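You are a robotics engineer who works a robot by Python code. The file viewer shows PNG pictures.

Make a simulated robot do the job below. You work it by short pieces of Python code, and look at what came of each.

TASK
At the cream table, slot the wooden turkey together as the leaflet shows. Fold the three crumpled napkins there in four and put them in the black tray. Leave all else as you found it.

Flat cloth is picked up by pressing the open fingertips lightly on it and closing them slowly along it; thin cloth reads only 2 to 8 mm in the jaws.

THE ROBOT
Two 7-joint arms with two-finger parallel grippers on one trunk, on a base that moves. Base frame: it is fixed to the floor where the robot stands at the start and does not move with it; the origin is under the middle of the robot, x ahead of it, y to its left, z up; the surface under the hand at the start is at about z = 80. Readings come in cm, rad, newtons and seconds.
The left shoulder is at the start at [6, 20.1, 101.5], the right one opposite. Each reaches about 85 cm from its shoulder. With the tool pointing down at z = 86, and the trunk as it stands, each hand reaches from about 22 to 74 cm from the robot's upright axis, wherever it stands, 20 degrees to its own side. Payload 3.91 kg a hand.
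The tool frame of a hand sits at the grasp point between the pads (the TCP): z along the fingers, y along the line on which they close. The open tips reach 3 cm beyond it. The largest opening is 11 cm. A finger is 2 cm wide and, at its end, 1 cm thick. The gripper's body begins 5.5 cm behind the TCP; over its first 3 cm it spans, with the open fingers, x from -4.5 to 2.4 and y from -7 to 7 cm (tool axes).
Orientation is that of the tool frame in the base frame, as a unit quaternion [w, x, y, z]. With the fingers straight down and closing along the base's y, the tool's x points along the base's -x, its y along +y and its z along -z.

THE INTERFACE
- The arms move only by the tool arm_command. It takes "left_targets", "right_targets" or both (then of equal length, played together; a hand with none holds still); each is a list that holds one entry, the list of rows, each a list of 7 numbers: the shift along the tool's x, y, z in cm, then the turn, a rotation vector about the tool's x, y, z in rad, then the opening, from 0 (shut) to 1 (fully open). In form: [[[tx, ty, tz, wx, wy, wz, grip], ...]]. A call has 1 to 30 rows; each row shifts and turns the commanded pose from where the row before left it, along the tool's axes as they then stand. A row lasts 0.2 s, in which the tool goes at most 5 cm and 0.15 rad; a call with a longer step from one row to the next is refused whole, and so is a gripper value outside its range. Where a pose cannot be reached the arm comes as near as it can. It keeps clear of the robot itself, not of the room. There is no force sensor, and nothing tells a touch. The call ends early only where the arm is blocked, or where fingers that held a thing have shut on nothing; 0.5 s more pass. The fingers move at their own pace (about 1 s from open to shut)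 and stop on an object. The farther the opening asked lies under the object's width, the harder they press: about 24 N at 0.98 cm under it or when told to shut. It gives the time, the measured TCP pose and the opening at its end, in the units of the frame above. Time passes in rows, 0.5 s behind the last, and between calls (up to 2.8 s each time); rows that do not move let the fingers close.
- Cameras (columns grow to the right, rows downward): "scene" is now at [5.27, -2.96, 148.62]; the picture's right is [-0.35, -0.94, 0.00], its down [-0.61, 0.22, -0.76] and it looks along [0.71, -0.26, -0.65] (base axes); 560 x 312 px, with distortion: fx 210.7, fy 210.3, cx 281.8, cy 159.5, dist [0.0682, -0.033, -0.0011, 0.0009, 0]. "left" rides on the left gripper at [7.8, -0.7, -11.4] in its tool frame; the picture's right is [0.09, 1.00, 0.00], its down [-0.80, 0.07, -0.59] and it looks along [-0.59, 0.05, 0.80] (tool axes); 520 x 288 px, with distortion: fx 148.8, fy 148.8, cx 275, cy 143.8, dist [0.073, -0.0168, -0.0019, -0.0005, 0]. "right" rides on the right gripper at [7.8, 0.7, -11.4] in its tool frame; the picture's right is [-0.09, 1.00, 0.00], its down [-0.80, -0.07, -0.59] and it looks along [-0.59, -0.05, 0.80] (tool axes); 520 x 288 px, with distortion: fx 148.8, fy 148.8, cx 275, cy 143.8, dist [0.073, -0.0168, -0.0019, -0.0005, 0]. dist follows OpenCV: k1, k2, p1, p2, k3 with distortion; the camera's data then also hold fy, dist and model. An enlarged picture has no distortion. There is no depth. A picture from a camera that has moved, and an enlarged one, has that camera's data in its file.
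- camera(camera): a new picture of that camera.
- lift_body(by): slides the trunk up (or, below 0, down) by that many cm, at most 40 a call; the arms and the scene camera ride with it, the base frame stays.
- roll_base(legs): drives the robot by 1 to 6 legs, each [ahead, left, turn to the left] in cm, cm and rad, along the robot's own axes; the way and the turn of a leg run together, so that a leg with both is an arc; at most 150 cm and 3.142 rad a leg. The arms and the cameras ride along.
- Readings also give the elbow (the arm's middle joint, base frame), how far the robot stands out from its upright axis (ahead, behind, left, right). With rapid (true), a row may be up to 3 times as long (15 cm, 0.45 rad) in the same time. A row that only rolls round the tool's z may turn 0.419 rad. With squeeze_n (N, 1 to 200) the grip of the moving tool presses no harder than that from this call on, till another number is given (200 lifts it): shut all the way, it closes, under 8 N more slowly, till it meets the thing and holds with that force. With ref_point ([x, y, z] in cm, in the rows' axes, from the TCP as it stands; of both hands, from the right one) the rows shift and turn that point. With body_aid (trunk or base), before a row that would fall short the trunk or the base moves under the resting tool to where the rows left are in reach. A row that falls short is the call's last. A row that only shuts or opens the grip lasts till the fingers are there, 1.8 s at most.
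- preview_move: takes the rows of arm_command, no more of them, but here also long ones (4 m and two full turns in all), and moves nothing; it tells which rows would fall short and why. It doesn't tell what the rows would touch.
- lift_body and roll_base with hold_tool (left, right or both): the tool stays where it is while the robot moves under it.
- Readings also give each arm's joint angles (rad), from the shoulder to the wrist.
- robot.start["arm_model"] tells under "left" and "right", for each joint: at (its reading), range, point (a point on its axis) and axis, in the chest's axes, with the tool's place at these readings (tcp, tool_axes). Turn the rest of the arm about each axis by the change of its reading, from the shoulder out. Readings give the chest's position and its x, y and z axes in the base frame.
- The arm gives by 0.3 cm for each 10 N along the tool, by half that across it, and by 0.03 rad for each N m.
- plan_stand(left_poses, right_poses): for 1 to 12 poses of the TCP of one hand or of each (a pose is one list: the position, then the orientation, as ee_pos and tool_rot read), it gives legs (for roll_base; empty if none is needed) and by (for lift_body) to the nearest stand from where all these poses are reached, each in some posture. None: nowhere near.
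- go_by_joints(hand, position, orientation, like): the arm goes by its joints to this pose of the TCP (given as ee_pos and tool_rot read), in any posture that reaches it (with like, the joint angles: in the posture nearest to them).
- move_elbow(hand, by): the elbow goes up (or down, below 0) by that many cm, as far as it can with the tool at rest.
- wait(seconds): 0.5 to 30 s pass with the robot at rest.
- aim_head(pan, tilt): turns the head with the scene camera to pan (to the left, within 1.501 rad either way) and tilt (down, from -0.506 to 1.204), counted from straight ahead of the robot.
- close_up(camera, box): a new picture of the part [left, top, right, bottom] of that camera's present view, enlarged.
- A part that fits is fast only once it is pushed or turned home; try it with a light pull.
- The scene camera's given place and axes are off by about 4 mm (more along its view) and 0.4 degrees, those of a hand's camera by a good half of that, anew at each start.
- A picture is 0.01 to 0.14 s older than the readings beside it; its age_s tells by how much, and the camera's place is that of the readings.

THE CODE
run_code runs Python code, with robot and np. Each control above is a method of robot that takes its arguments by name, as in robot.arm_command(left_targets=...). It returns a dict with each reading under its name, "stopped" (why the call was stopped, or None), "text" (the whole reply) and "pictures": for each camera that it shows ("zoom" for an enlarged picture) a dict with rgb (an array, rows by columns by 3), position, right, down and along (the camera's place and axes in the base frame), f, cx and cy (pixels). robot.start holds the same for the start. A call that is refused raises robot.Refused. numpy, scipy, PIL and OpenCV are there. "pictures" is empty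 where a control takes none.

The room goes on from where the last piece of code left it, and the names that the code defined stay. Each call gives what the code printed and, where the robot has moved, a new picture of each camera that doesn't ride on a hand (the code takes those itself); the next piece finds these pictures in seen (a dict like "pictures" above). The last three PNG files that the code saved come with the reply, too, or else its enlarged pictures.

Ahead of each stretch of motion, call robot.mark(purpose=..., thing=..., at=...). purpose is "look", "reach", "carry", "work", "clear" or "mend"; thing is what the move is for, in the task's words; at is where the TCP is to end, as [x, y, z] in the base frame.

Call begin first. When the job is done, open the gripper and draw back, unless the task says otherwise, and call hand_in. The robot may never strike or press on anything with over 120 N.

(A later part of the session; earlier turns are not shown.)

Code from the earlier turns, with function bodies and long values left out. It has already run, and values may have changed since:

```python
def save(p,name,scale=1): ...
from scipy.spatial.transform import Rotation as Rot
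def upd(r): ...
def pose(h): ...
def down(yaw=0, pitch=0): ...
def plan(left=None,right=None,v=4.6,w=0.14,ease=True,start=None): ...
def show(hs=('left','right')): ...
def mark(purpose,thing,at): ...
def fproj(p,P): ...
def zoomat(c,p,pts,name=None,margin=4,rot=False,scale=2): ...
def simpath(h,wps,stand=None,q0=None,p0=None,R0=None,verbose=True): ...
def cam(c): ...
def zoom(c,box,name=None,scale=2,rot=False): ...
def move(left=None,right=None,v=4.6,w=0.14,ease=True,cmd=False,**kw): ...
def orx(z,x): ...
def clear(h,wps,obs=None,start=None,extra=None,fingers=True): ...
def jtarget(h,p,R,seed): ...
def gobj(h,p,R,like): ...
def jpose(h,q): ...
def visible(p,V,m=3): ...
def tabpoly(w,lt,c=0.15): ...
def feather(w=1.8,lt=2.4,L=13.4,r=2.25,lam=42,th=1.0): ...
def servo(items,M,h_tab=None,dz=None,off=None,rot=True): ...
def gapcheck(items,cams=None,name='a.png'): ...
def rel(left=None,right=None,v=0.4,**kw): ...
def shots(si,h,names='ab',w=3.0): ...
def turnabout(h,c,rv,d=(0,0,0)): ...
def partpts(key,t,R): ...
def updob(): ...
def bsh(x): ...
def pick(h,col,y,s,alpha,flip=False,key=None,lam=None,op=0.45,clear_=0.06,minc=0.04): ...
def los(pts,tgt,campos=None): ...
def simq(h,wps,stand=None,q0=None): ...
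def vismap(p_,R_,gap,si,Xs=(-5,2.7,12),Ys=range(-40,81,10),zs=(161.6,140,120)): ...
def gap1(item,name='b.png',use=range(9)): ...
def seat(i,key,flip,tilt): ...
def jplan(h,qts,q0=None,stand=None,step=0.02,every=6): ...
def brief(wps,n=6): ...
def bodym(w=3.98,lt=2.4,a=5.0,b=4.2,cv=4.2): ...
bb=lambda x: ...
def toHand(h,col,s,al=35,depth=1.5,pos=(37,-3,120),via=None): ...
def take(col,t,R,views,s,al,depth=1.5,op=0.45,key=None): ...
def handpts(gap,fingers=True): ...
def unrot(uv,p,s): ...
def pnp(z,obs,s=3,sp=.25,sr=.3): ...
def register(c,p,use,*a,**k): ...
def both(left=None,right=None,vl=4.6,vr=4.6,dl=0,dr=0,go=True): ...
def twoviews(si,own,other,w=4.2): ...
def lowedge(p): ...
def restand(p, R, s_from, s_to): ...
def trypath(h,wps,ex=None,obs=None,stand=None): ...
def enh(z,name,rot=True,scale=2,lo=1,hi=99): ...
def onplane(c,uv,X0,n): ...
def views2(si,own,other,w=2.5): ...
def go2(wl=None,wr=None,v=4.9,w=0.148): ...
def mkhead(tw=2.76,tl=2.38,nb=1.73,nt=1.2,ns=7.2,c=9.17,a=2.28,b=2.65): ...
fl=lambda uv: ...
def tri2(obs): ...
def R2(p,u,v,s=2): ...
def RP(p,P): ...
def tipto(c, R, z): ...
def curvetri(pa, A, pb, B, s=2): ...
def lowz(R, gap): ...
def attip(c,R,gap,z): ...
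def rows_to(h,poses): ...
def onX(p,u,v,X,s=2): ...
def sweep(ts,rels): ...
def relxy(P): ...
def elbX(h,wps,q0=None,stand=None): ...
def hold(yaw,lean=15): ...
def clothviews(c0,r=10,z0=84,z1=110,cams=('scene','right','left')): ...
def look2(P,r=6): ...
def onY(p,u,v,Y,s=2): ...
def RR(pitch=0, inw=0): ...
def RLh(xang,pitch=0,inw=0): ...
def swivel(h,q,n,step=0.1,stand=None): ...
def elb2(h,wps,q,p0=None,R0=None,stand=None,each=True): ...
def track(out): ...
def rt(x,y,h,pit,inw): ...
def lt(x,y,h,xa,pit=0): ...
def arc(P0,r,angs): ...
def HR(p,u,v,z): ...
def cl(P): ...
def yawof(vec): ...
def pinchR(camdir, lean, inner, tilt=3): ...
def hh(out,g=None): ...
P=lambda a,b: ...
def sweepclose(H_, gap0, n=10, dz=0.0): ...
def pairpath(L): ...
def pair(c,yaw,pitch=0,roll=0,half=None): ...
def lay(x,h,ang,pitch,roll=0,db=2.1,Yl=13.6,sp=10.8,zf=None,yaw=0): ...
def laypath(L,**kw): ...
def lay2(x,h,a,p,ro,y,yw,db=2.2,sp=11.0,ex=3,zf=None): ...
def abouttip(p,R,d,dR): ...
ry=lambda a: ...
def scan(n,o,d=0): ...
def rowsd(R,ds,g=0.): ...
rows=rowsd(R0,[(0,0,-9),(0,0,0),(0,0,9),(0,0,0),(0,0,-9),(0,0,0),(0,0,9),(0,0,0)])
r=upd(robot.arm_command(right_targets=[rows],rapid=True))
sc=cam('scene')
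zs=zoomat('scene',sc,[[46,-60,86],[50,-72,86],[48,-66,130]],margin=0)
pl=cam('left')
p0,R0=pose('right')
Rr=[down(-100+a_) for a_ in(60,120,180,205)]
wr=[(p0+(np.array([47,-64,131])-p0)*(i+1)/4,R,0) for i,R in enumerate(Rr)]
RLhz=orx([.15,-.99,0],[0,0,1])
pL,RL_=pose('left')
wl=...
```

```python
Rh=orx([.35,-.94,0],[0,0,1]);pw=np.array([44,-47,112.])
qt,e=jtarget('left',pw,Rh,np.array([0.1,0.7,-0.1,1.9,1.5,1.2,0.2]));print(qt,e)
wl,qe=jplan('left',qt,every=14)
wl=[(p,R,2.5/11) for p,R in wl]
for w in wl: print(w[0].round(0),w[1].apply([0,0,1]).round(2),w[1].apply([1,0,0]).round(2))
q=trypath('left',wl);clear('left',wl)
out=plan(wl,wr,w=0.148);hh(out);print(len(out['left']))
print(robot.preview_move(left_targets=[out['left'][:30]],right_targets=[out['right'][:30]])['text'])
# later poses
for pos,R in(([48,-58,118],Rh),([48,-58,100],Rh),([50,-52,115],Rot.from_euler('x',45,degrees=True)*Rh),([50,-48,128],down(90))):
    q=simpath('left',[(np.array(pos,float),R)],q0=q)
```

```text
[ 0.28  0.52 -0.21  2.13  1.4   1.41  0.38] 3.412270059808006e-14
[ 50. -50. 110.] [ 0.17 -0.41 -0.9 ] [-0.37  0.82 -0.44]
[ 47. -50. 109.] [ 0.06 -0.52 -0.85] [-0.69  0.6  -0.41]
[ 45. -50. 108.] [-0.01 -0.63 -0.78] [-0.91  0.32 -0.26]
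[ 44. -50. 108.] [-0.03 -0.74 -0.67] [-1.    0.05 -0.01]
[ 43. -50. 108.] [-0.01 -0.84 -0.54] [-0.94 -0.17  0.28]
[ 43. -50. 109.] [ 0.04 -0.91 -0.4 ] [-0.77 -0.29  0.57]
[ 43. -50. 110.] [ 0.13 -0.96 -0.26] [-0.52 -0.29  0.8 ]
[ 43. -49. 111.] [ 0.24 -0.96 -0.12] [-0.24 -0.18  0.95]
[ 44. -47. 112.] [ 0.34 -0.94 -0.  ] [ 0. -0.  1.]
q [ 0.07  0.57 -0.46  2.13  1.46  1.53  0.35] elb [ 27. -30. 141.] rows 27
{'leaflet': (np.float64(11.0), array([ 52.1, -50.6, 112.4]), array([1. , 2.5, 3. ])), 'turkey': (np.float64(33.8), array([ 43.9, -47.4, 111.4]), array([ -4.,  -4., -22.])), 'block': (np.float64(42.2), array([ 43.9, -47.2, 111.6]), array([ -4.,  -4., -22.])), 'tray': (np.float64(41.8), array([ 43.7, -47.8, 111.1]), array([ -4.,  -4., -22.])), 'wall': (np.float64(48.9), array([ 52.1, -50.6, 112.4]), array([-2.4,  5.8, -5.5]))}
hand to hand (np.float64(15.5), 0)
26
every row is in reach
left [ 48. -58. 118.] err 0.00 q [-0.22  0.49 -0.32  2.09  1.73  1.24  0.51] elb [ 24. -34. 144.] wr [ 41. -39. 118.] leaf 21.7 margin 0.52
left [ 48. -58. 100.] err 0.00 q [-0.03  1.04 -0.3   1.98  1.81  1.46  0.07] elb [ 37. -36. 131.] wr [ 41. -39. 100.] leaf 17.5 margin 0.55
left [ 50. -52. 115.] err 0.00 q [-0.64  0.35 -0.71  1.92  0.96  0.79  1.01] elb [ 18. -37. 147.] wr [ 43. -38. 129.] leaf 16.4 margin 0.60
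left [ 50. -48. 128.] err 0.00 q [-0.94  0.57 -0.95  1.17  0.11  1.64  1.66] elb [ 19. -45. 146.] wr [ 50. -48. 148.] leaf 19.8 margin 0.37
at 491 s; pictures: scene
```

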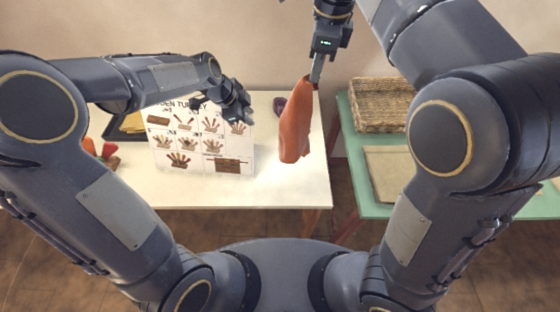

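```python
mark('reach','second corner of the orange napkin',wl[-1][0])
r=move(wl,wr,w=0.148)
show()
sc=cam('scene');zs=zoomat('scene',sc,[[44,-58,90],[50,-72,90],[48,-64,130]],margin=0);enh(zs,'a.png',rot=False,lo=0.2,hi=99.8)
pl=cam('left');save(pl,'b.png',2)
```

```text
left p [ 43.97 -47.13 111.56] z [ 0.34 -0.94 -0.  ] y [-0.94 -0.34  0.  ] gap 2.38 q [0.077, 0.567, -0.459, 2.108, 1.45, 1.536, 0.361] elb [ 26.03 -30.71 140.9 ]
right p [ 47.11 -63.89 130.87] z [-0. -0. -1.] y [-0.97 -0.26  0.  ] gap 0.24 q [-0.71, 0.571, -0.11, 1.007, -0.232, 1.77, -1.255] elb [ 21.23 -80.58 145.4 ]
at 499 s; pictures: scene, a.png, b.png
```

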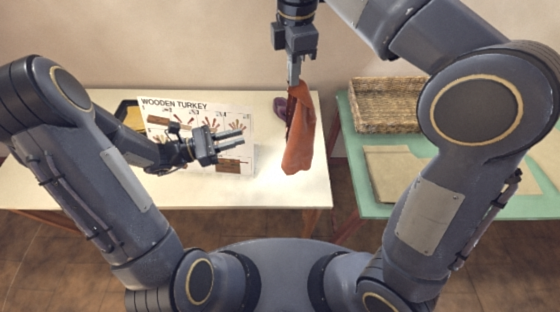

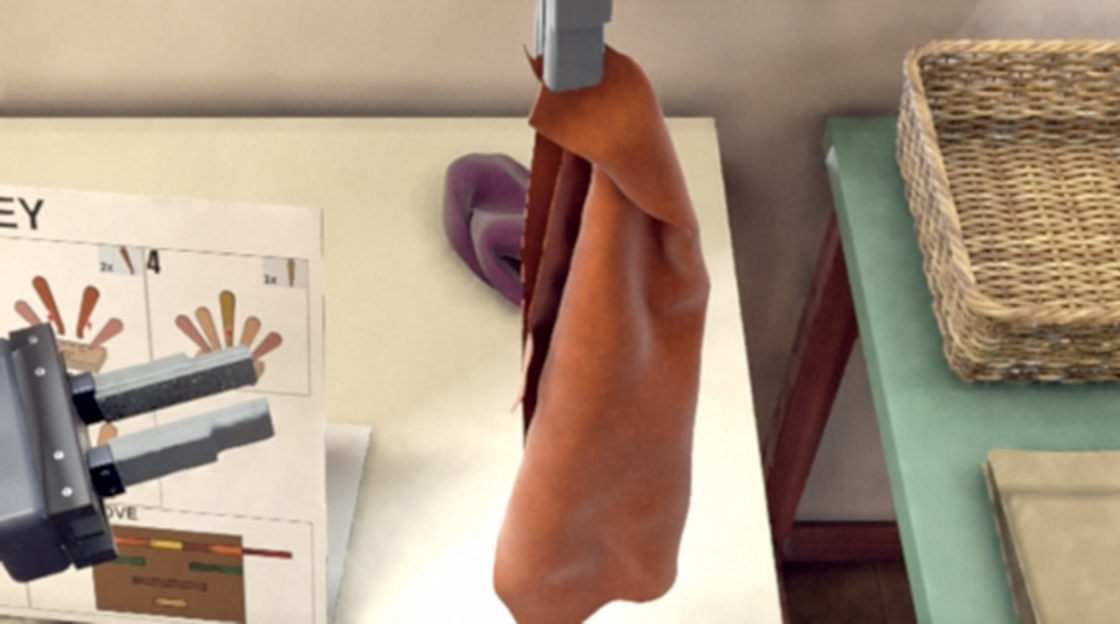

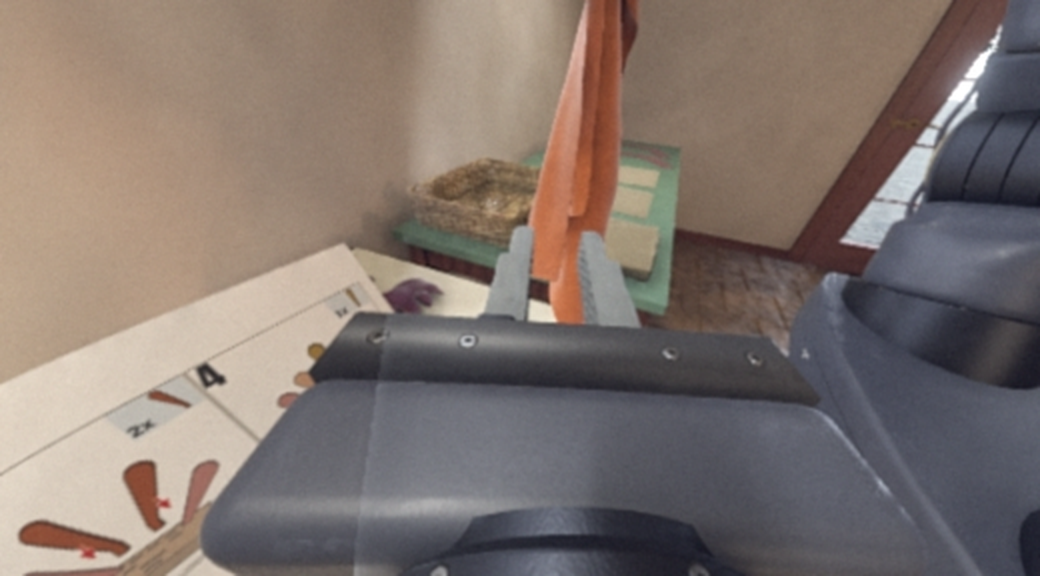

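```python
sc=cam('scene');zs=zoomat('scene',sc,[[44,-58,84],[50,-72,84],[48,-64,130]],margin=0);enh(zs,'a.png',rot=False,lo=0.2,hi=99.8)
zl=zoom('left',[230,0,360,72]);enh(zl,'b.png',rot=False)
zl2=zoom('left',[215,80,360,160]);enh(zl2,'c.png',rot=False)
```

```text
at 499 s; pictures: a.png, b.png, c.png
```

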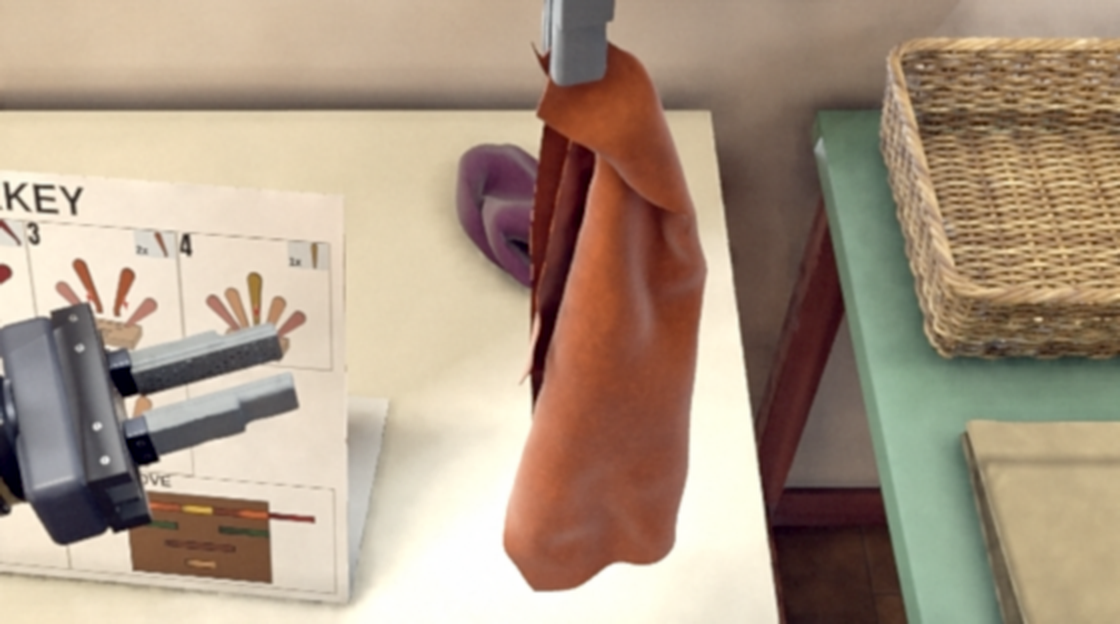

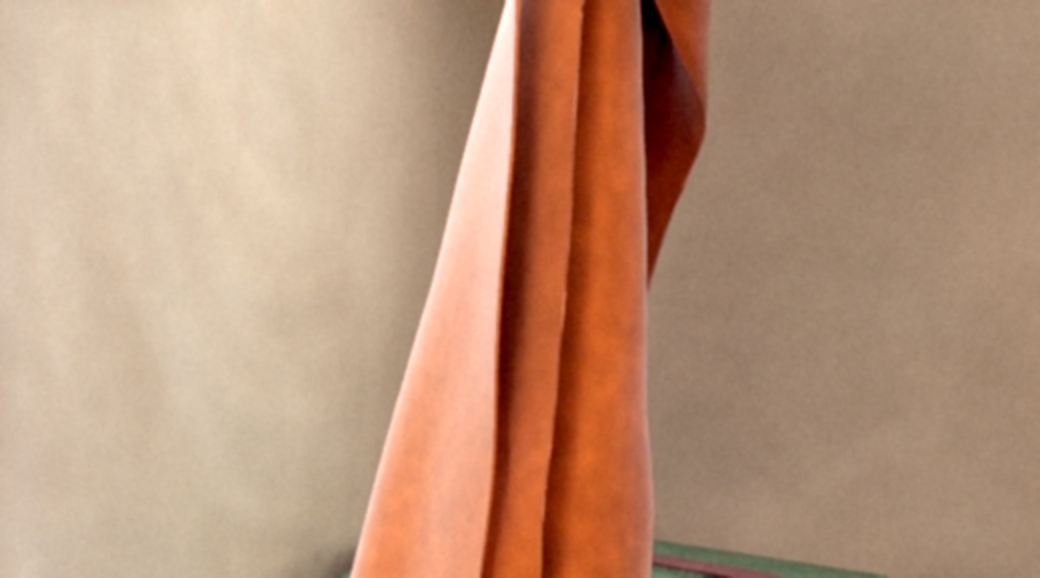

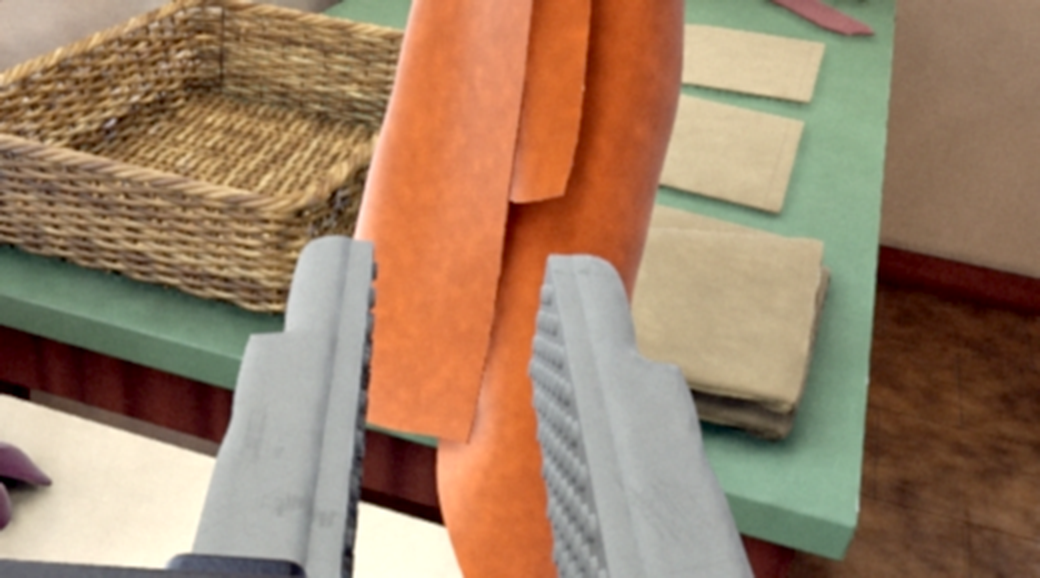

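```python
print('B',tri2([R2(zl2,468,442),R2(zs,520,382)]))
z3=zoomat('scene',sc,[[48,-62,98],[48,-62,116]],margin=0);enh(z3,'a.png',rot=False,lo=0.2,hi=99.8)
pr=cam('right');zr=zoomat('right',pr,[[47,-64,130],[42,-70,100],[52,-60,100]],margin=5);enh(zr,'b.png',rot=False)
```

```text
B (array([ 48.69, -61.29, 102.27]), [1.82, 1.82])
at 499 s; pictures: a.png, b.png
```

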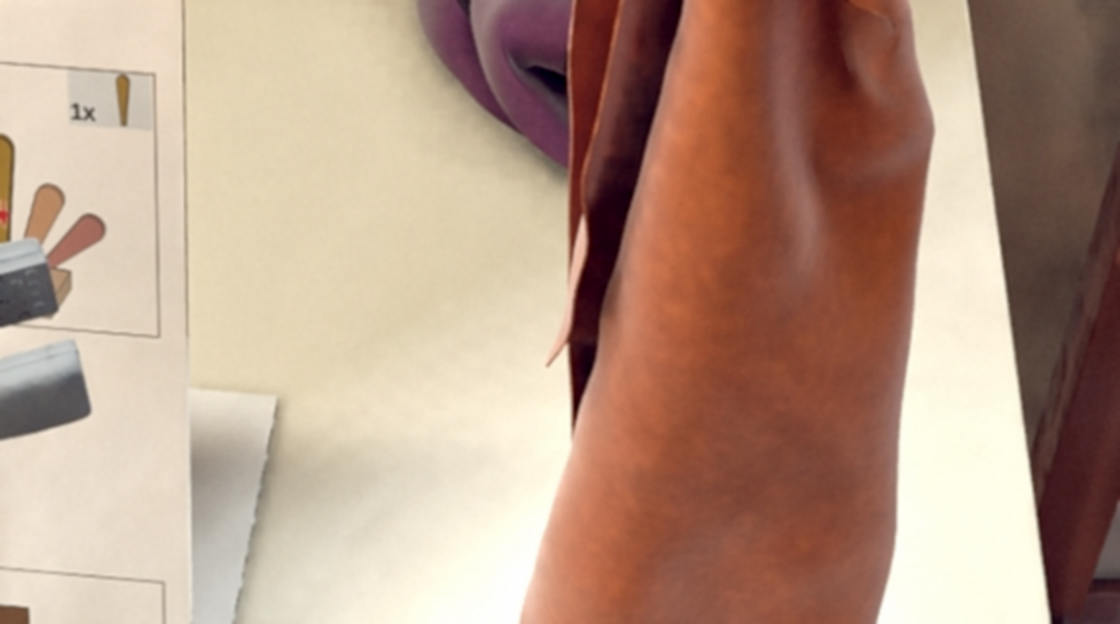

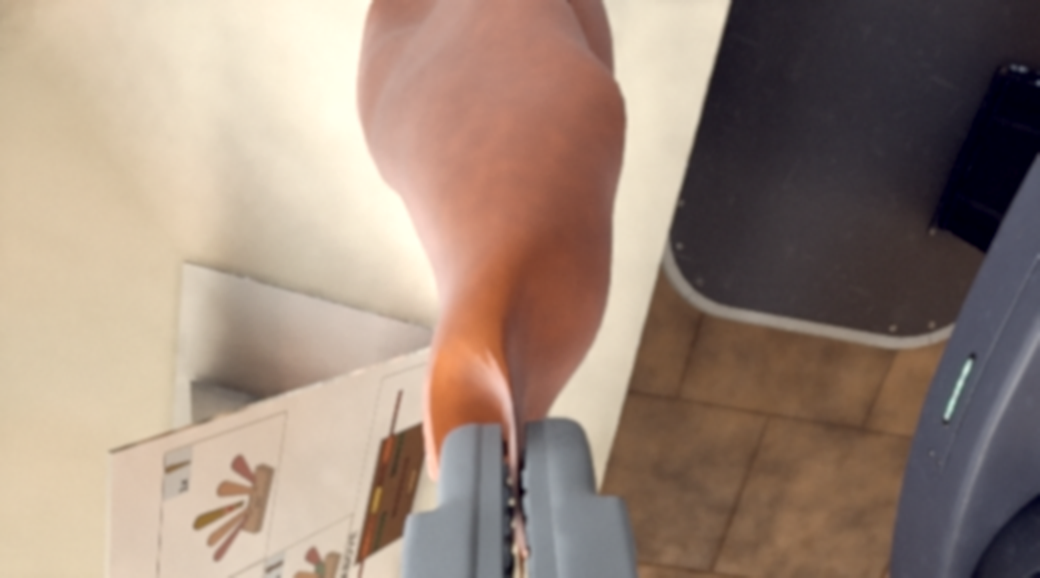

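```python
print('inner',tri2([R2(zl2,563,195),R2(z3,548,366)]),tri2([R2(zl2,512,202),R2(z3,548,366)]))
print('outer hem');curvetri(zl,[(517,20),(505,250),(487,560)],zs,[(545,122),(533,200),(531,300),(533,400),(535,480)])
curvetri(zl2,[(525,50),(500,270),(468,442)],zs,[(545,122),(533,200),(531,300),(533,400),(535,520)])
print('inner hem');curvetri(zl,[(583,20),(566,290),(542,560)],zs,[(570,140),(552,220),(537,290),(535,340),(520,382)])
for Y in(-61,-62,-63,-64): print(Y,onY(zl2,468,442,Y),onY(zl2,367,425,Y),onY(pl,532,275,Y))
```

```text
inner (array([ 45.84, -61.69, 108.63]), [0.1, 0.1]) (array([ 46.85, -61.73, 107.91]), [0.45, 0.45])
outer hem
(517, 20) [ 48.17 -62.46 122.15] [0.01, 0.01] [540. 155.]
(505, 250) [ 47.82 -62.19 119.1 ] [0.02, 0.02] [533. 211.]
(487, 560) [ 47.39 -62.19 114.08] [0.01, 0.01] [531. 291.]
(525, 50) [ 47.51 -62.24 111.82] [0.01, 0.01] [531. 319.]
(500, 270) [ 47.42 -62.42 105.9 ] [0.02, 0.02] [533. 391.]
(468, 442) [ 47.76 -62.58  99.89] [0.01, 0.01] [534. 448.]
inner hem
(583, 20) [ 47.3  -63.52 122.3 ] [0.0, 0.0] [564. 166.]
(566, 290) [ 46.78 -62.93 118.6 ] [0.01, 0.01] [549. 234.]
(542, 560) [ 46.33 -62.43 114.19] [0.0, 0.0] [536. 306.]
-61 [ 47.36 -61.   101.04] [ 50.5  -61.   100.64] [ 50.57 -61.   101.09]
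-62 [ 47.61 -62.   100.31] [ 50.88 -62.    99.89] [ 50.96 -62.   100.36]
-63 [ 47.86 -63.    99.57] [ 51.26 -63.    99.14] [ 51.34 -63.    99.62]
-64 [ 48.11 -64.    98.83] [ 51.64 -64.    98.39] [ 51.72 -64.    98.89]
at 499 s; pictures: none, as the robot has not moved
```

```python
p0,R0=pose('right')
Rr2=Rot.from_euler('z',-25,degrees=True)*R0;wr=[(np.array([51,-63.5,131]),Rr2,0)]
dl=np.array([0.62,-0.785,0]);Rh=orx(dl,[0,0,1])
wl=[(np.array([52.1,-62.6,102.3])-dl*9.5,Rh,2.8/11)]
simpath('left',wl);simpath('right',wr);clear('left',wl)
mark('reach','second corner of the orange napkin',wl[-1][0])
out=plan(wl,wr,v=2.0,w=0.07);print(robot.preview_move(left_targets=[out['left']],right_targets=[out['right']])['text'])
r=move(wl,wr,v=2.0,w=0.07)
show()
sc=cam('scene');zs=zoomat('scene',sc,[[51,-62,94],[51,-62,116]],margin=0);enh(zs,'a.png',rot=False,lo=0.2,hi=99.8)
pl=cam('left');zl=zoom('left',[190,60,370,160]);enh(zl,'b.png',rot=False)
```

```text
left [ 46.2 -55.1 102.3] err 0.00 q [ 0.03  0.94 -0.23  2.25  2.1   1.48 -0.16] elb [ 36. -34. 133.] wr [ 33. -39. 102.] leaf 19.0 margin 0.40
right [ 51.  -63.5 131. ] err 0.00 q [-0.69  0.69 -0.2   0.82 -0.18  1.82 -0.91] elb [ 24. -78. 144.] wr [ 51. -63. 151.] leaf 31.4 margin 0.18
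{'leaflet': (np.float64(10.5), array([ 46.2, -55.1, 102.3]), array([-1. , -2.4,  3. ])), 'turkey': (np.float64(34.2), array([ 44.1, -47.7, 110.9]), array([ -4.,  -4., -22.])), 'block': (np.float64(42.3), array([ 44.1, -47.7, 110.9]), array([ -4.,  -4., -22.])), 'tray': (np.float64(42.0), array([ 44.1, -47.7, 110.9]), array([ -4.,  -4., -22.])), 'wall': (np.float64(55.2), array([ 46.2, -55.1, 102.3]), array([ 0.5, -2.4,  3. ]))}
every row is in reach
left p [ 46.17 -55.14 102.33] z [ 0.62 -0.79 -0.  ] y [-0.79 -0.62  0.  ] gap 2.69 q [0.021, 0.934, -0.258, 2.244, 2.086, 1.489, -0.143] elb [ 35.03 -34.47 133.3 ]
right p [ 50.97 -63.59 131.02] z [-0.  0. -1.] y [-0.98  0.18  0.  ] gap 0.24 q [-0.691, 0.698, -0.188, 0.801, -0.183, 1.831, -0.901] elb [ 24.16 -77.97 143.7 ]
at 503 s; pictures: scene, a.png, b.png
```

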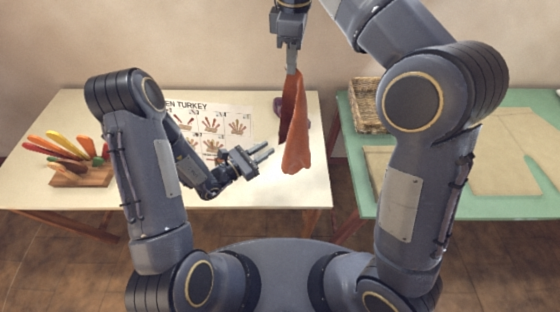

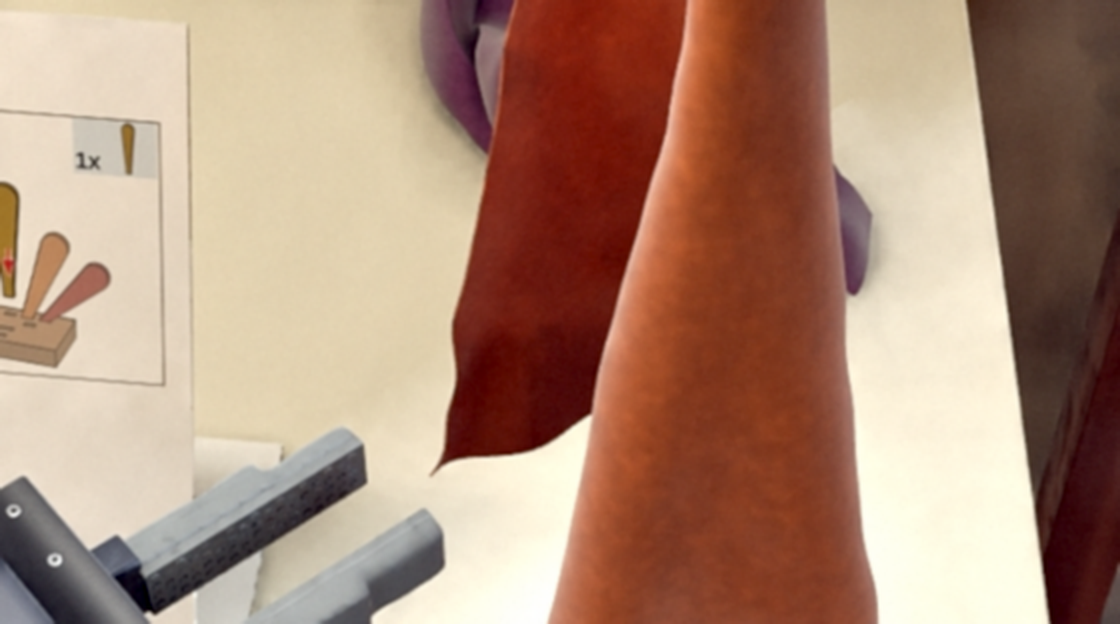

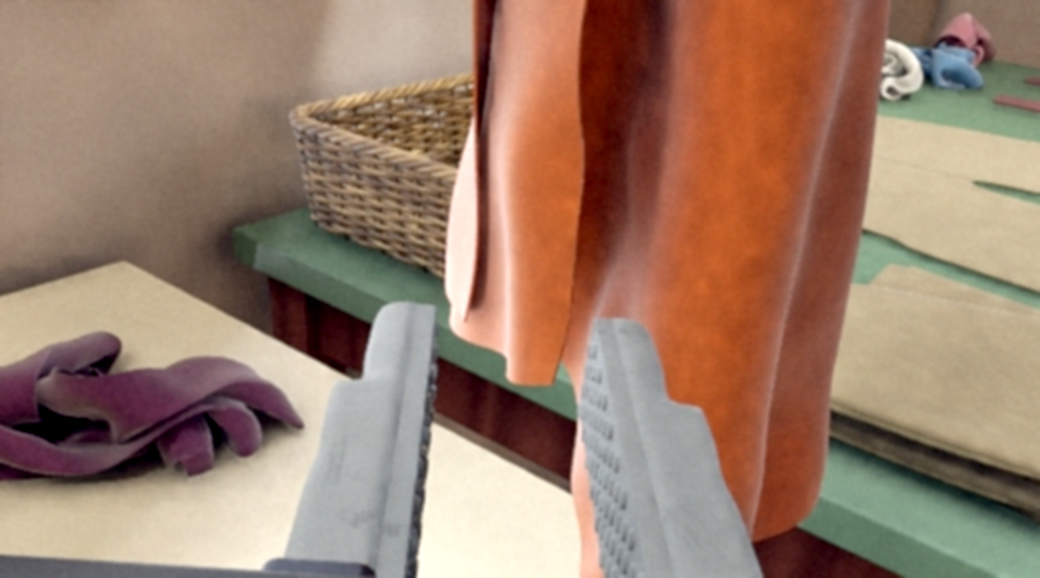

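```python
print(tri2([R2(zl,555,383),R2(zs,432,475)]),tri2([R2(zl,465,322),R2(zs,432,475)]))
save(pl,'a.png',2)
zl2=zoom('left',[235,85,325,135]);enh(zl2,'b.png',rot=False)
zs2=zoomat('scene',sc,[[46,-58,84],[54,-72,84],[51,-64,130]],margin=0);enh(zs2,'c.png',rot=False,lo=0.2,hi=99.8)
```

```text
(array([ 48.1 , -58.35, 101.94]), [0.57, 0.57]) (array([ 49.34, -58.18, 101.97]), [0.45, 0.45])
at 506 s; pictures: a.png, b.png, c.png
```

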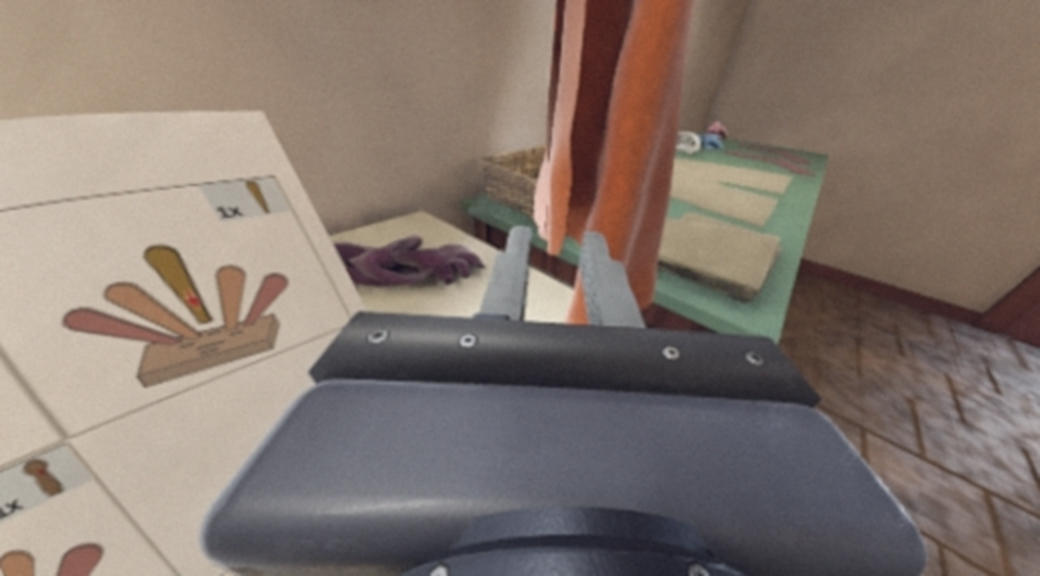

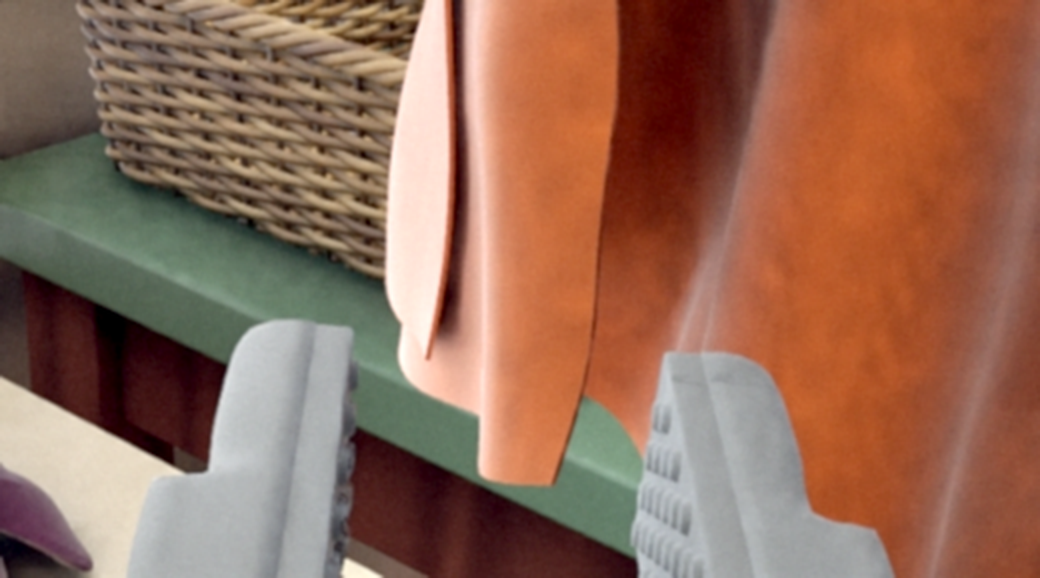

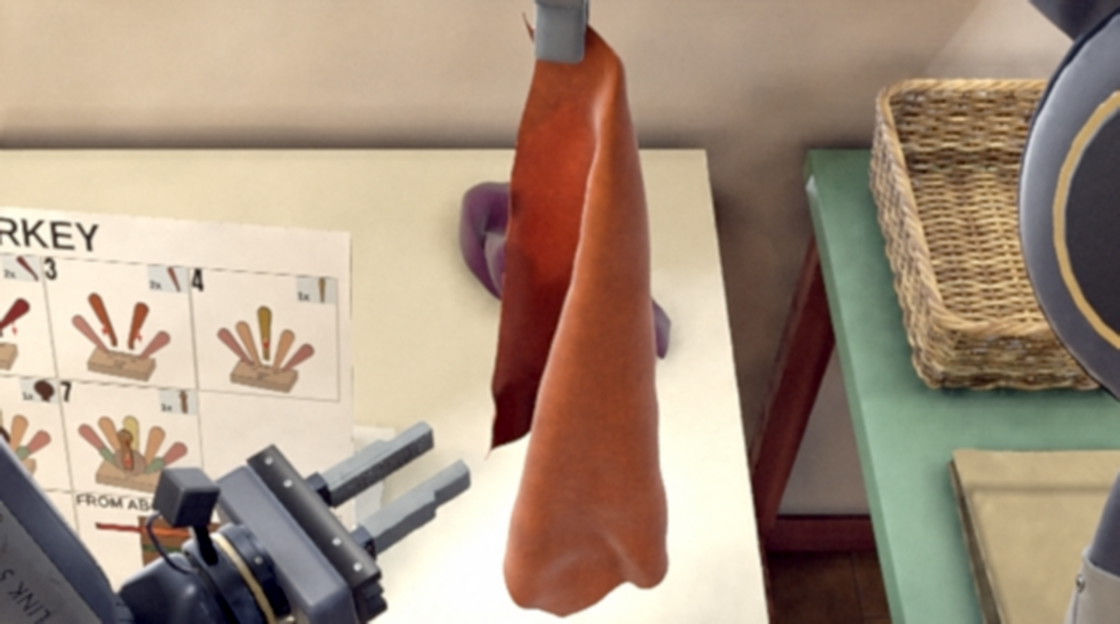

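```python
sc=cam('scene');zs=zoomat('scene',sc,[[51,-60,98],[51,-60,106]],margin=0);enh(zs,'a.png',rot=False,lo=0.2,hi=99.8)
pl=cam('left');zl2=zoom('left',[235,85,325,135]);enh(zl2,'b.png',rot=False)
zl3=zoom('left',[225,0,385,90]);enh(zl3,'c.png',rot=False)
```

```text
at 506 s; pictures: a.png, b.png, c.png
```

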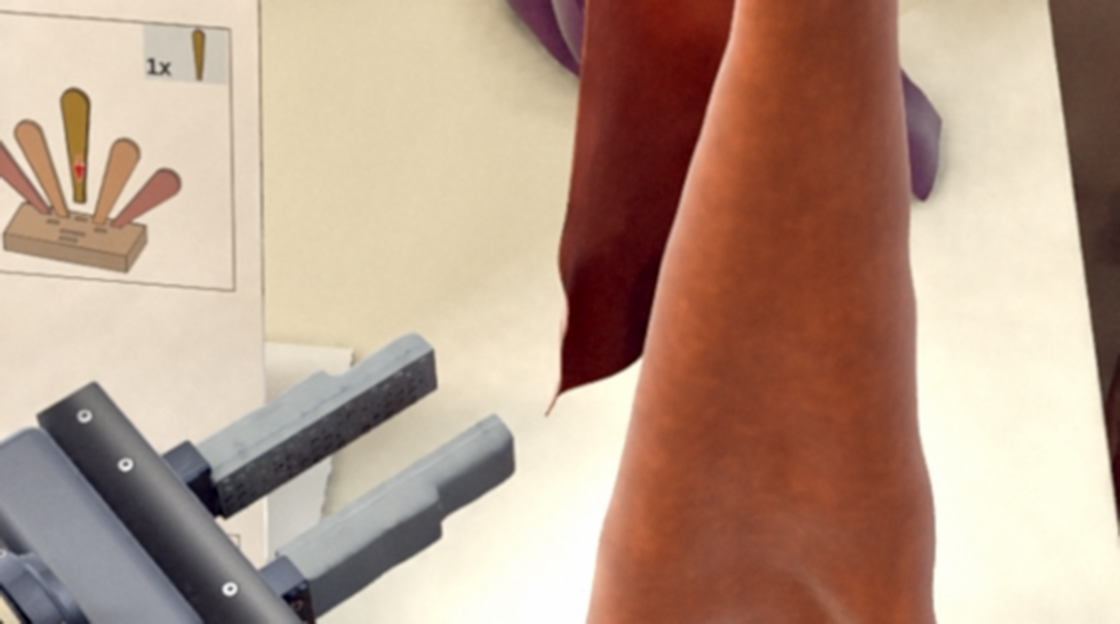

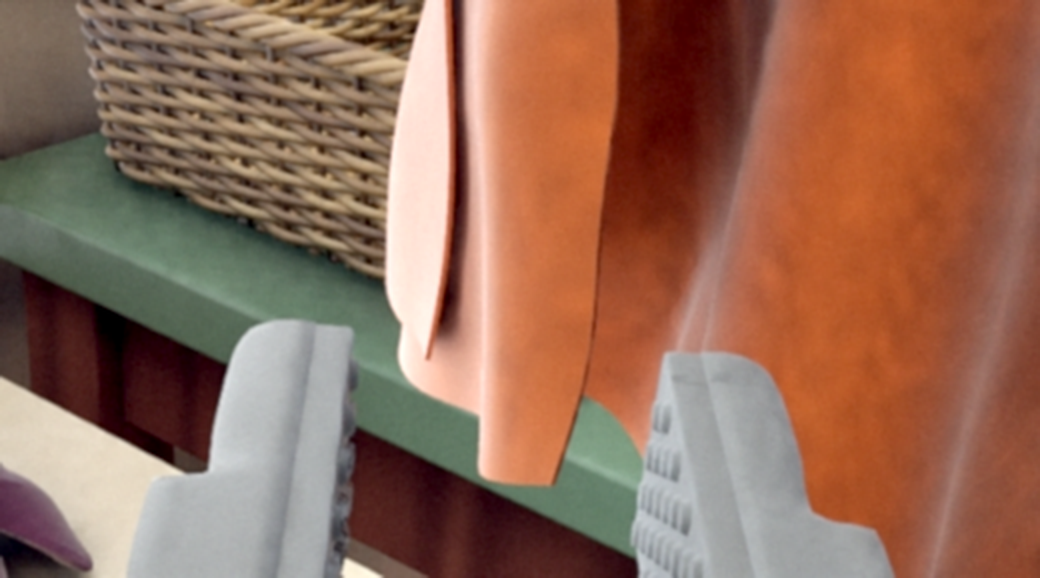

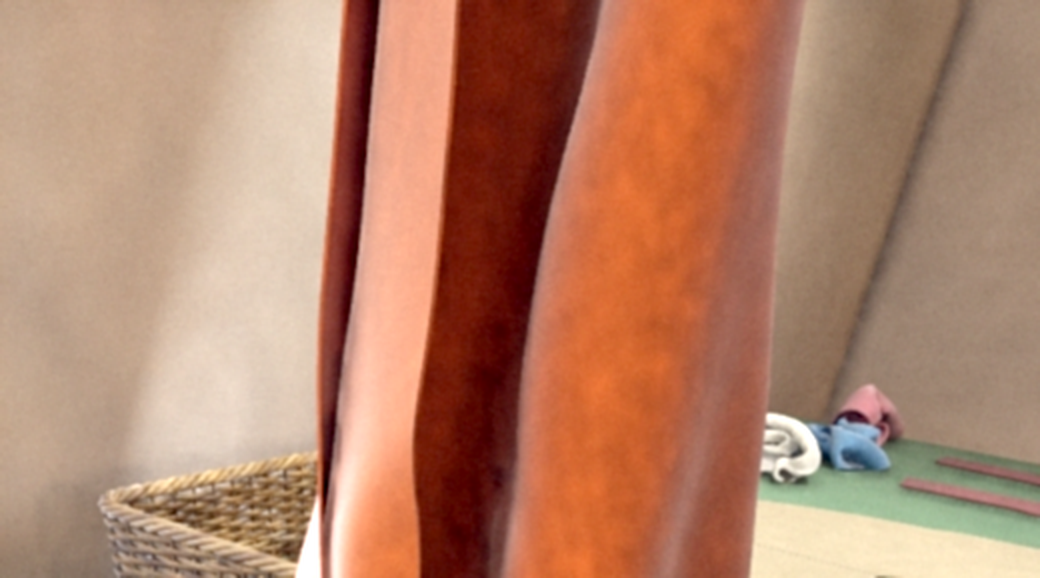

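```python
pL,RL_=pose('left')
tl=lambda P:RL_.inv().apply(np.array(P)-pL).round(2)
c1,e=tri2([R2(zl2,553,485),R2(zs,547,414)]);print(c1,e,tl(c1))
c2,e=tri2([R2(zl2,482,475),R2(zs,560,393)]);print(c2,e,tl(c2))
hm=curvetri(zl2,[(617,30),(603,200),(585,380),(553,485)],zs,[(585,20),(570,190),(559,260),(567,310),(560,393),(547,414)]);print(tl(hm))
bt_=curvetri(zl2,[(482,475),(478,412),(420,392)],zs,[(547,414),(560,393),(600,380),(642,355)]);print(tl(bt_))
o,r_=R2(zl2,428,358)
for z_ in(100,101,102,103): P_=o+r_*(z_-o[2])/r_[2];print(z_,P_,tl(P_),fproj(zs,P_[None])*2)
```

```text
[ 48.7  -59.56 100.55] [0.06, 0.06] [-1.78  0.74  5.04]
[ 49.88 -59.93 100.01] [0.08, 0.08] [-2.32  0.03  6.06]
(617, 30) [ 49.09 -60.16 105.25] [0.0, 0.0] [566. 301.]
(603, 200) [ 48.96 -60.11 103.61] [0.01, 0.01] [564. 340.]
(585, 380) [ 48.78 -59.98 101.69] [0.0, 0.0] [561. 386.]
(553, 485) [ 48.81 -59.65 100.52] [0.0, 0.0] [550. 409.]
[[ 2.92  0.8   5.75]
 [ 1.28  0.87  5.64]
 [-0.64  0.93  5.42]
 [-1.81  0.71  5.18]]
(482, 475) [ 50.54 -60.77  99.45] [0.0, 0.0] [588. 384.]
(478, 412) [ 51.8  -62.37  99.21] [0.02, 0.02] [641. 356.]
(420, 392) [ 52.4 -62.3  99. ] [0.38, 0.38] [641. 356.]
[[-2.88  0.04  7.13]
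 [-3.12  0.03  9.16]
 [-3.33 -0.48  9.48]]
100 [ 52.32 -61.84 100.  ] [-2.33 -0.7   9.07] [[622.73 324.86]]
101 [ 51.1  -60.23 101.  ] [-1.33 -0.74  7.05] [[569.26 336.71]]
102 [ 49.88 -58.63 102.  ] [-0.33 -0.77  5.04] [[513.55 349.06]]
103 [ 48.67 -57.02 103.  ] [ 0.67 -0.8   3.03] [[455.48 361.93]]
at 506 s; pictures: none, as the robot has not moved
```

```python
T=lambda d:pL+RL_.apply(d)
wl=[(T([-0.4,0.65,1.3]),RL_,2.3/11),(T([-0.4,0.62,4.8]),RL_,2.3/11)]
mark('reach','second corner of the orange napkin',wl[-1][0])
r=move(wl,None,v=0.9)
pl=cam('left');zl2=zoom('left',[235,85,325,150]);enh(zl2,'b.png',rot=False)
sc=cam('scene');zs=zoomat('scene',sc,[[51,-60,98],[51,-60,106]],margin=0);enh(zs,'a.png',rot=False,lo=0.2,hi=99.8)
show(['left'])
```

```text
left p [ 48.74 -59.31 101.91] z [ 0.62 -0.79  0.  ] y [-0.79 -0.62  0.  ] gap 2.38 q [-0.052, 0.986, -0.175, 2.159, 2.217, 1.412, -0.136] elb [ 36.02 -36.87 132.6 ]
at 508 s; pictures: scene, b.png, a.png
```

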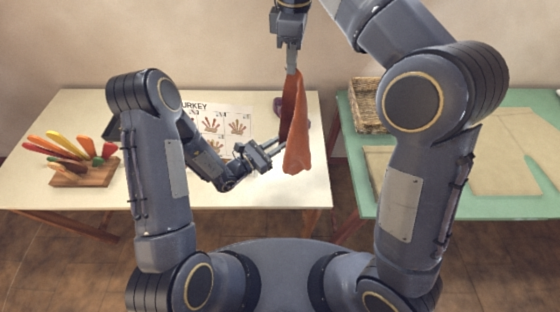

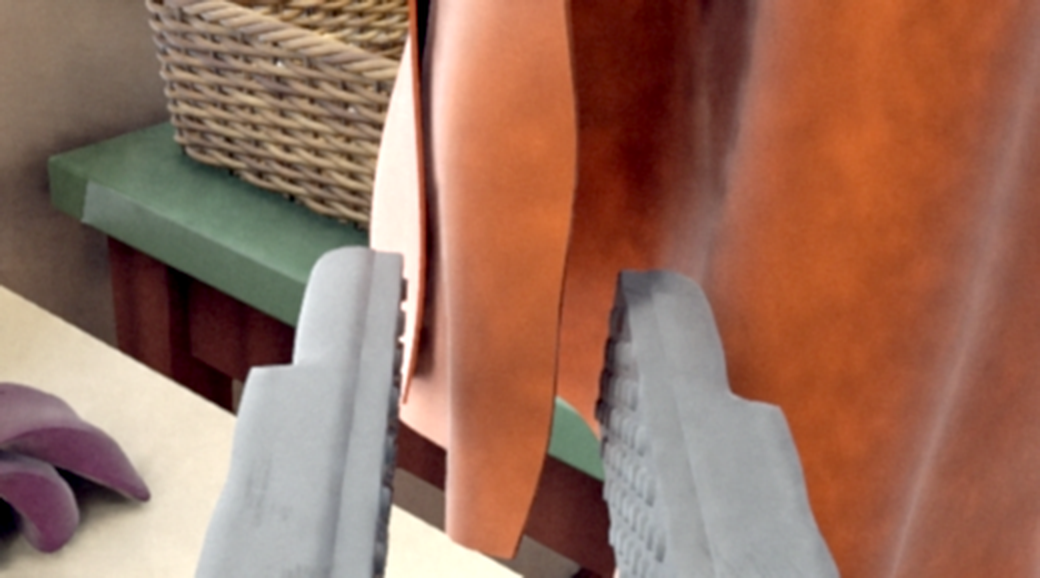

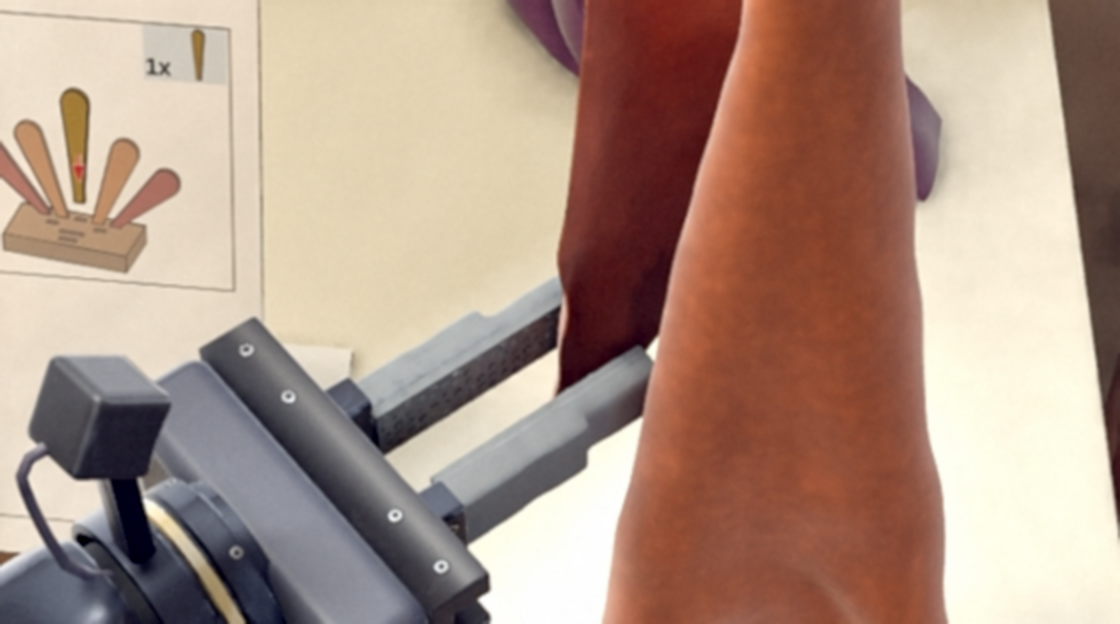

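```python
c3,e=tri2([(o,r_),R2(zl2,404,402)]);pL,RL_=pose('left');print(c3,e,tl(c3))
if tl(c3)[2]>3.3:
    r=move([(T([0,-0.15,0]),RL_,0.6/11),(T([0,-0.3,0]),RL_,0)],None,v=0.1,ease=False)
    show(['left'])
    pl=cam('left');zl2=zoom('left',[235,85,325,150]);enh(zl2,'b.png',rot=False)
    sc=cam('scene');zs=zoomat('scene',sc,[[51,-60,98],[51,-60,106]],margin=0);enh(zs,'a.png',rot=False,lo=0.2,hi=99.8)
```

```text
[ 52.51 -62.1   99.84] [0.0, 0.0] [-2.07 -1.24  4.53]
left p [ 48.96 -59.12 101.95] z [ 0.62 -0.79 -0.  ] y [-0.79 -0.62  0.  ] gap 0.17 q [-0.047, 0.986, -0.176, 2.152, 2.208, 1.412, -0.131] elb [ 35.99 -36.78 132.6 ]
at 510 s; pictures: scene, b.png, a.png
```

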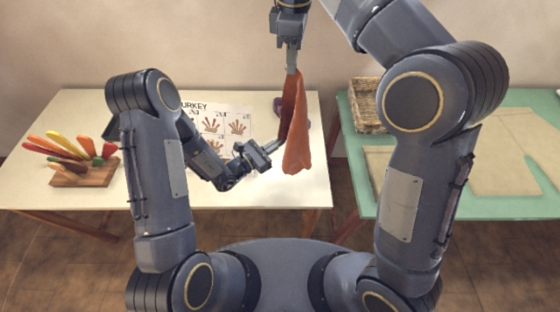

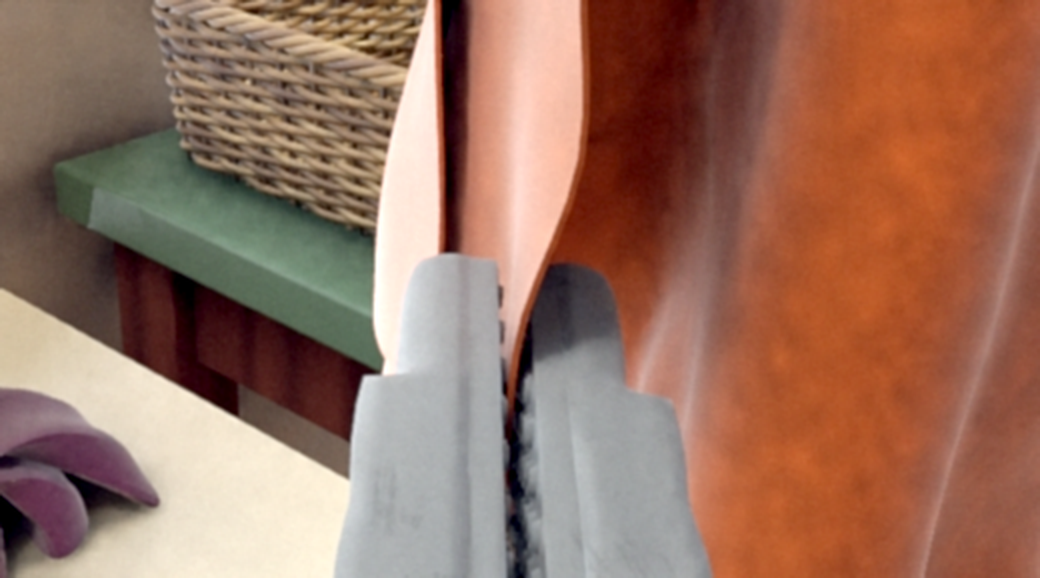

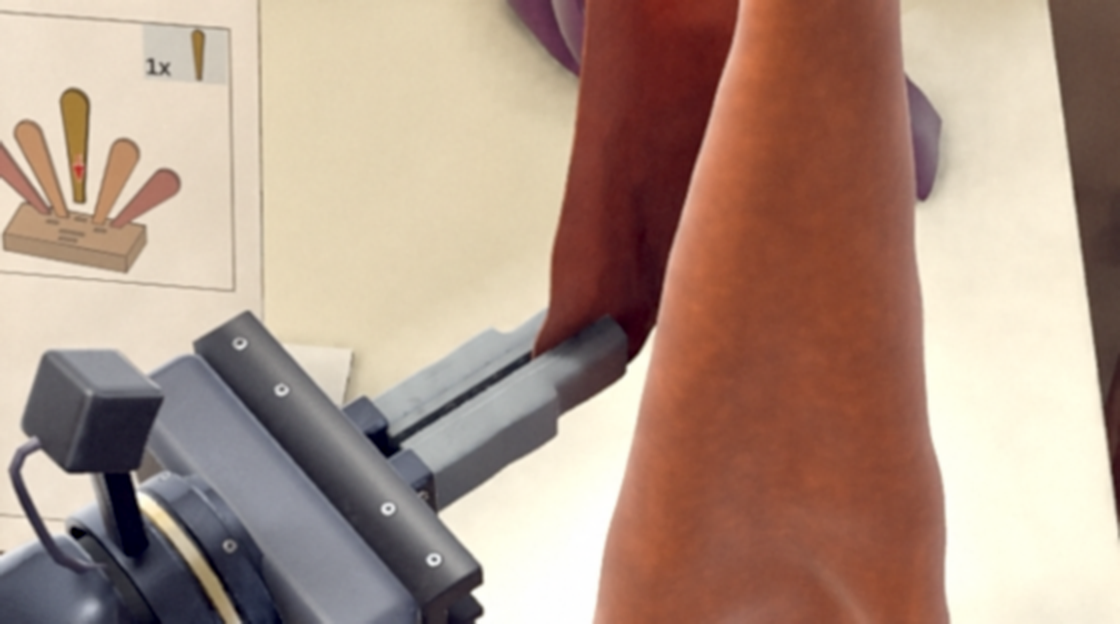

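```python
from scipy.spatial.transform import Slerp
def sl(Ra,Rb,t): return Rot.from_rotvec((Rb*Ra.inv()).as_rotvec()*t)*Ra
pL,RL_=pose('left');pR,RR_=pose('right')
RL1=Rot.from_euler('x',-10,degrees=True)*down(90);RR1=down(0)
print(RL1.apply([0,0,1]),RL1.apply([1,0,0]))
Ls=[(49.5,-54,107),(49.5,-50,115),(50,-49,123)];Rs_=[(50.5,-67,127),(50,-72,125),(50,-74.5,122)]
wl=[];wr=[]
for i,t in enumerate((0.3,0.65,1)):
    Ra=sl(RL_,down(90),t);Rb=sl(RR_,RR1,t)
    wl.append((np.array(Ls[i])-Ra.apply([0,0,1.3]),Ra,0));wr.append((np.array(Rs_[i])-Rb.apply([0,0,3]),Rb,0))
simpath('left',wl);simpath('right',wr);clear('left',wl);out=plan(wl,wr,v=3,w=0.12);hh(out)
print(robot.preview_move(left_targets=[out['left']],right_targets=[out['right']])['text'])
```

```text
[-0.   -0.17 -0.98] [-0.   -0.98  0.17]
left [ 48.9 -53.  107.6] err 0.00 q [-0.22  0.5  -0.39  2.13  1.64  0.82  0.41] elb [ 24. -34. 144.] wr [ 40. -37. 117.] leaf 16.1 margin 0.47
left [ 49.2 -49.4 116.1] err 0.00 q [-0.67  0.33 -0.67  1.77  0.45  0.92  1.53] elb [ 17. -37. 147.] wr [ 45. -39. 133.] leaf 17.1 margin 0.59
left [ 50.  -49.  124.3] err 0.00 q [-0.85  0.53 -0.74  1.28  0.    1.52  1.76] elb [ 19. -43. 146.] wr [ 50. -49. 145.] leaf 21.0 margin 0.49
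right [ 50.5 -67.  130. ] err 0.00 q [-0.69  0.6  -0.28  0.96 -0.16  1.75 -0.55] elb [ 23. -80. 145.] wr [ 51. -67. 150.] leaf 31.5 margin 0.21
right [ 50. -72. 128.] err 0.00 q [-0.69  0.51 -0.4   1.13 -0.14  1.65 -0.17] elb [ 20. -82. 146.] wr [ 50. -72. 148.] leaf 32.1 margin 0.28
right [ 50.  -74.5 125. ] err 0.00 q [-0.71  0.49 -0.51  1.25 -0.11  1.55  0.24] elb [ 20. -82. 146.] wr [ 50. -74. 146.] leaf 32.4 margin 0.38
{'leaflet': (np.float64(9.4), array([ 49. , -58.5, 102.5]), array([-2.4, -5.8, -5.5])), 'turkey': (np.float64(41.8), array([ 48.9, -54.5, 106.2]), array([ -4.,  -4., -22.])), 'block': (np.float64(49.9), array([ 48.9, -56.8, 104.1]), array([ -4.,  -4., -22.])), 'tray': (np.float64(46.6), array([ 48.9, -57.4, 103.6]), array([ -4.,  -4., -22.])), 'wall': (np.float64(49.4), array([ 50. , -49. , 124.3]), array([-1.2, -5.8, -5.5]))}
hand to hand (np.float64(9.8), 15)
every row is in reach
at 510 s; pictures: scene
```

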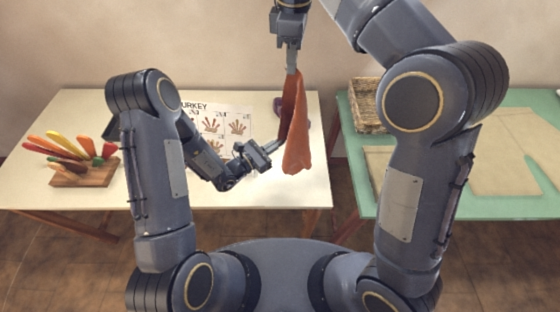

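```python
mark('work','spread the orange napkin',wl[-1][0])
r=move(wl,wr,v=3,w=0.12)
show()
sc=cam('scene');zs=zoomat('scene',sc,[[50,-44,86],[50,-80,86],[50,-44,128],[50,-80,128]],margin=0);enh(zs,'a.png',rot=False,lo=0.2,hi=99.8)
pl=cam('left');save(pl,'b.png',2)
pr=cam('right');save(pr,'c.png',2)
```

```text
left p [ 49.95 -49.14 124.32] z [-0.  0. -1.] y [-1.   -0.01  0.  ] gap 0.17 q [-0.876, 0.538, -0.791, 1.276, 0.023, 1.522, 1.738] elb [ 18.84 -44.26 146.4 ]
right p [ 49.95 -74.55 124.99] z [-0.  0. -1.] y [0. 1. 0.] gap 0.24 q [-0.728, 0.497, -0.522, 1.237, -0.096, 1.553, 0.244] elb [ 19.37 -82.1  146.2 ]
at 515 s; pictures: scene, a.png, b.png, c.png
```

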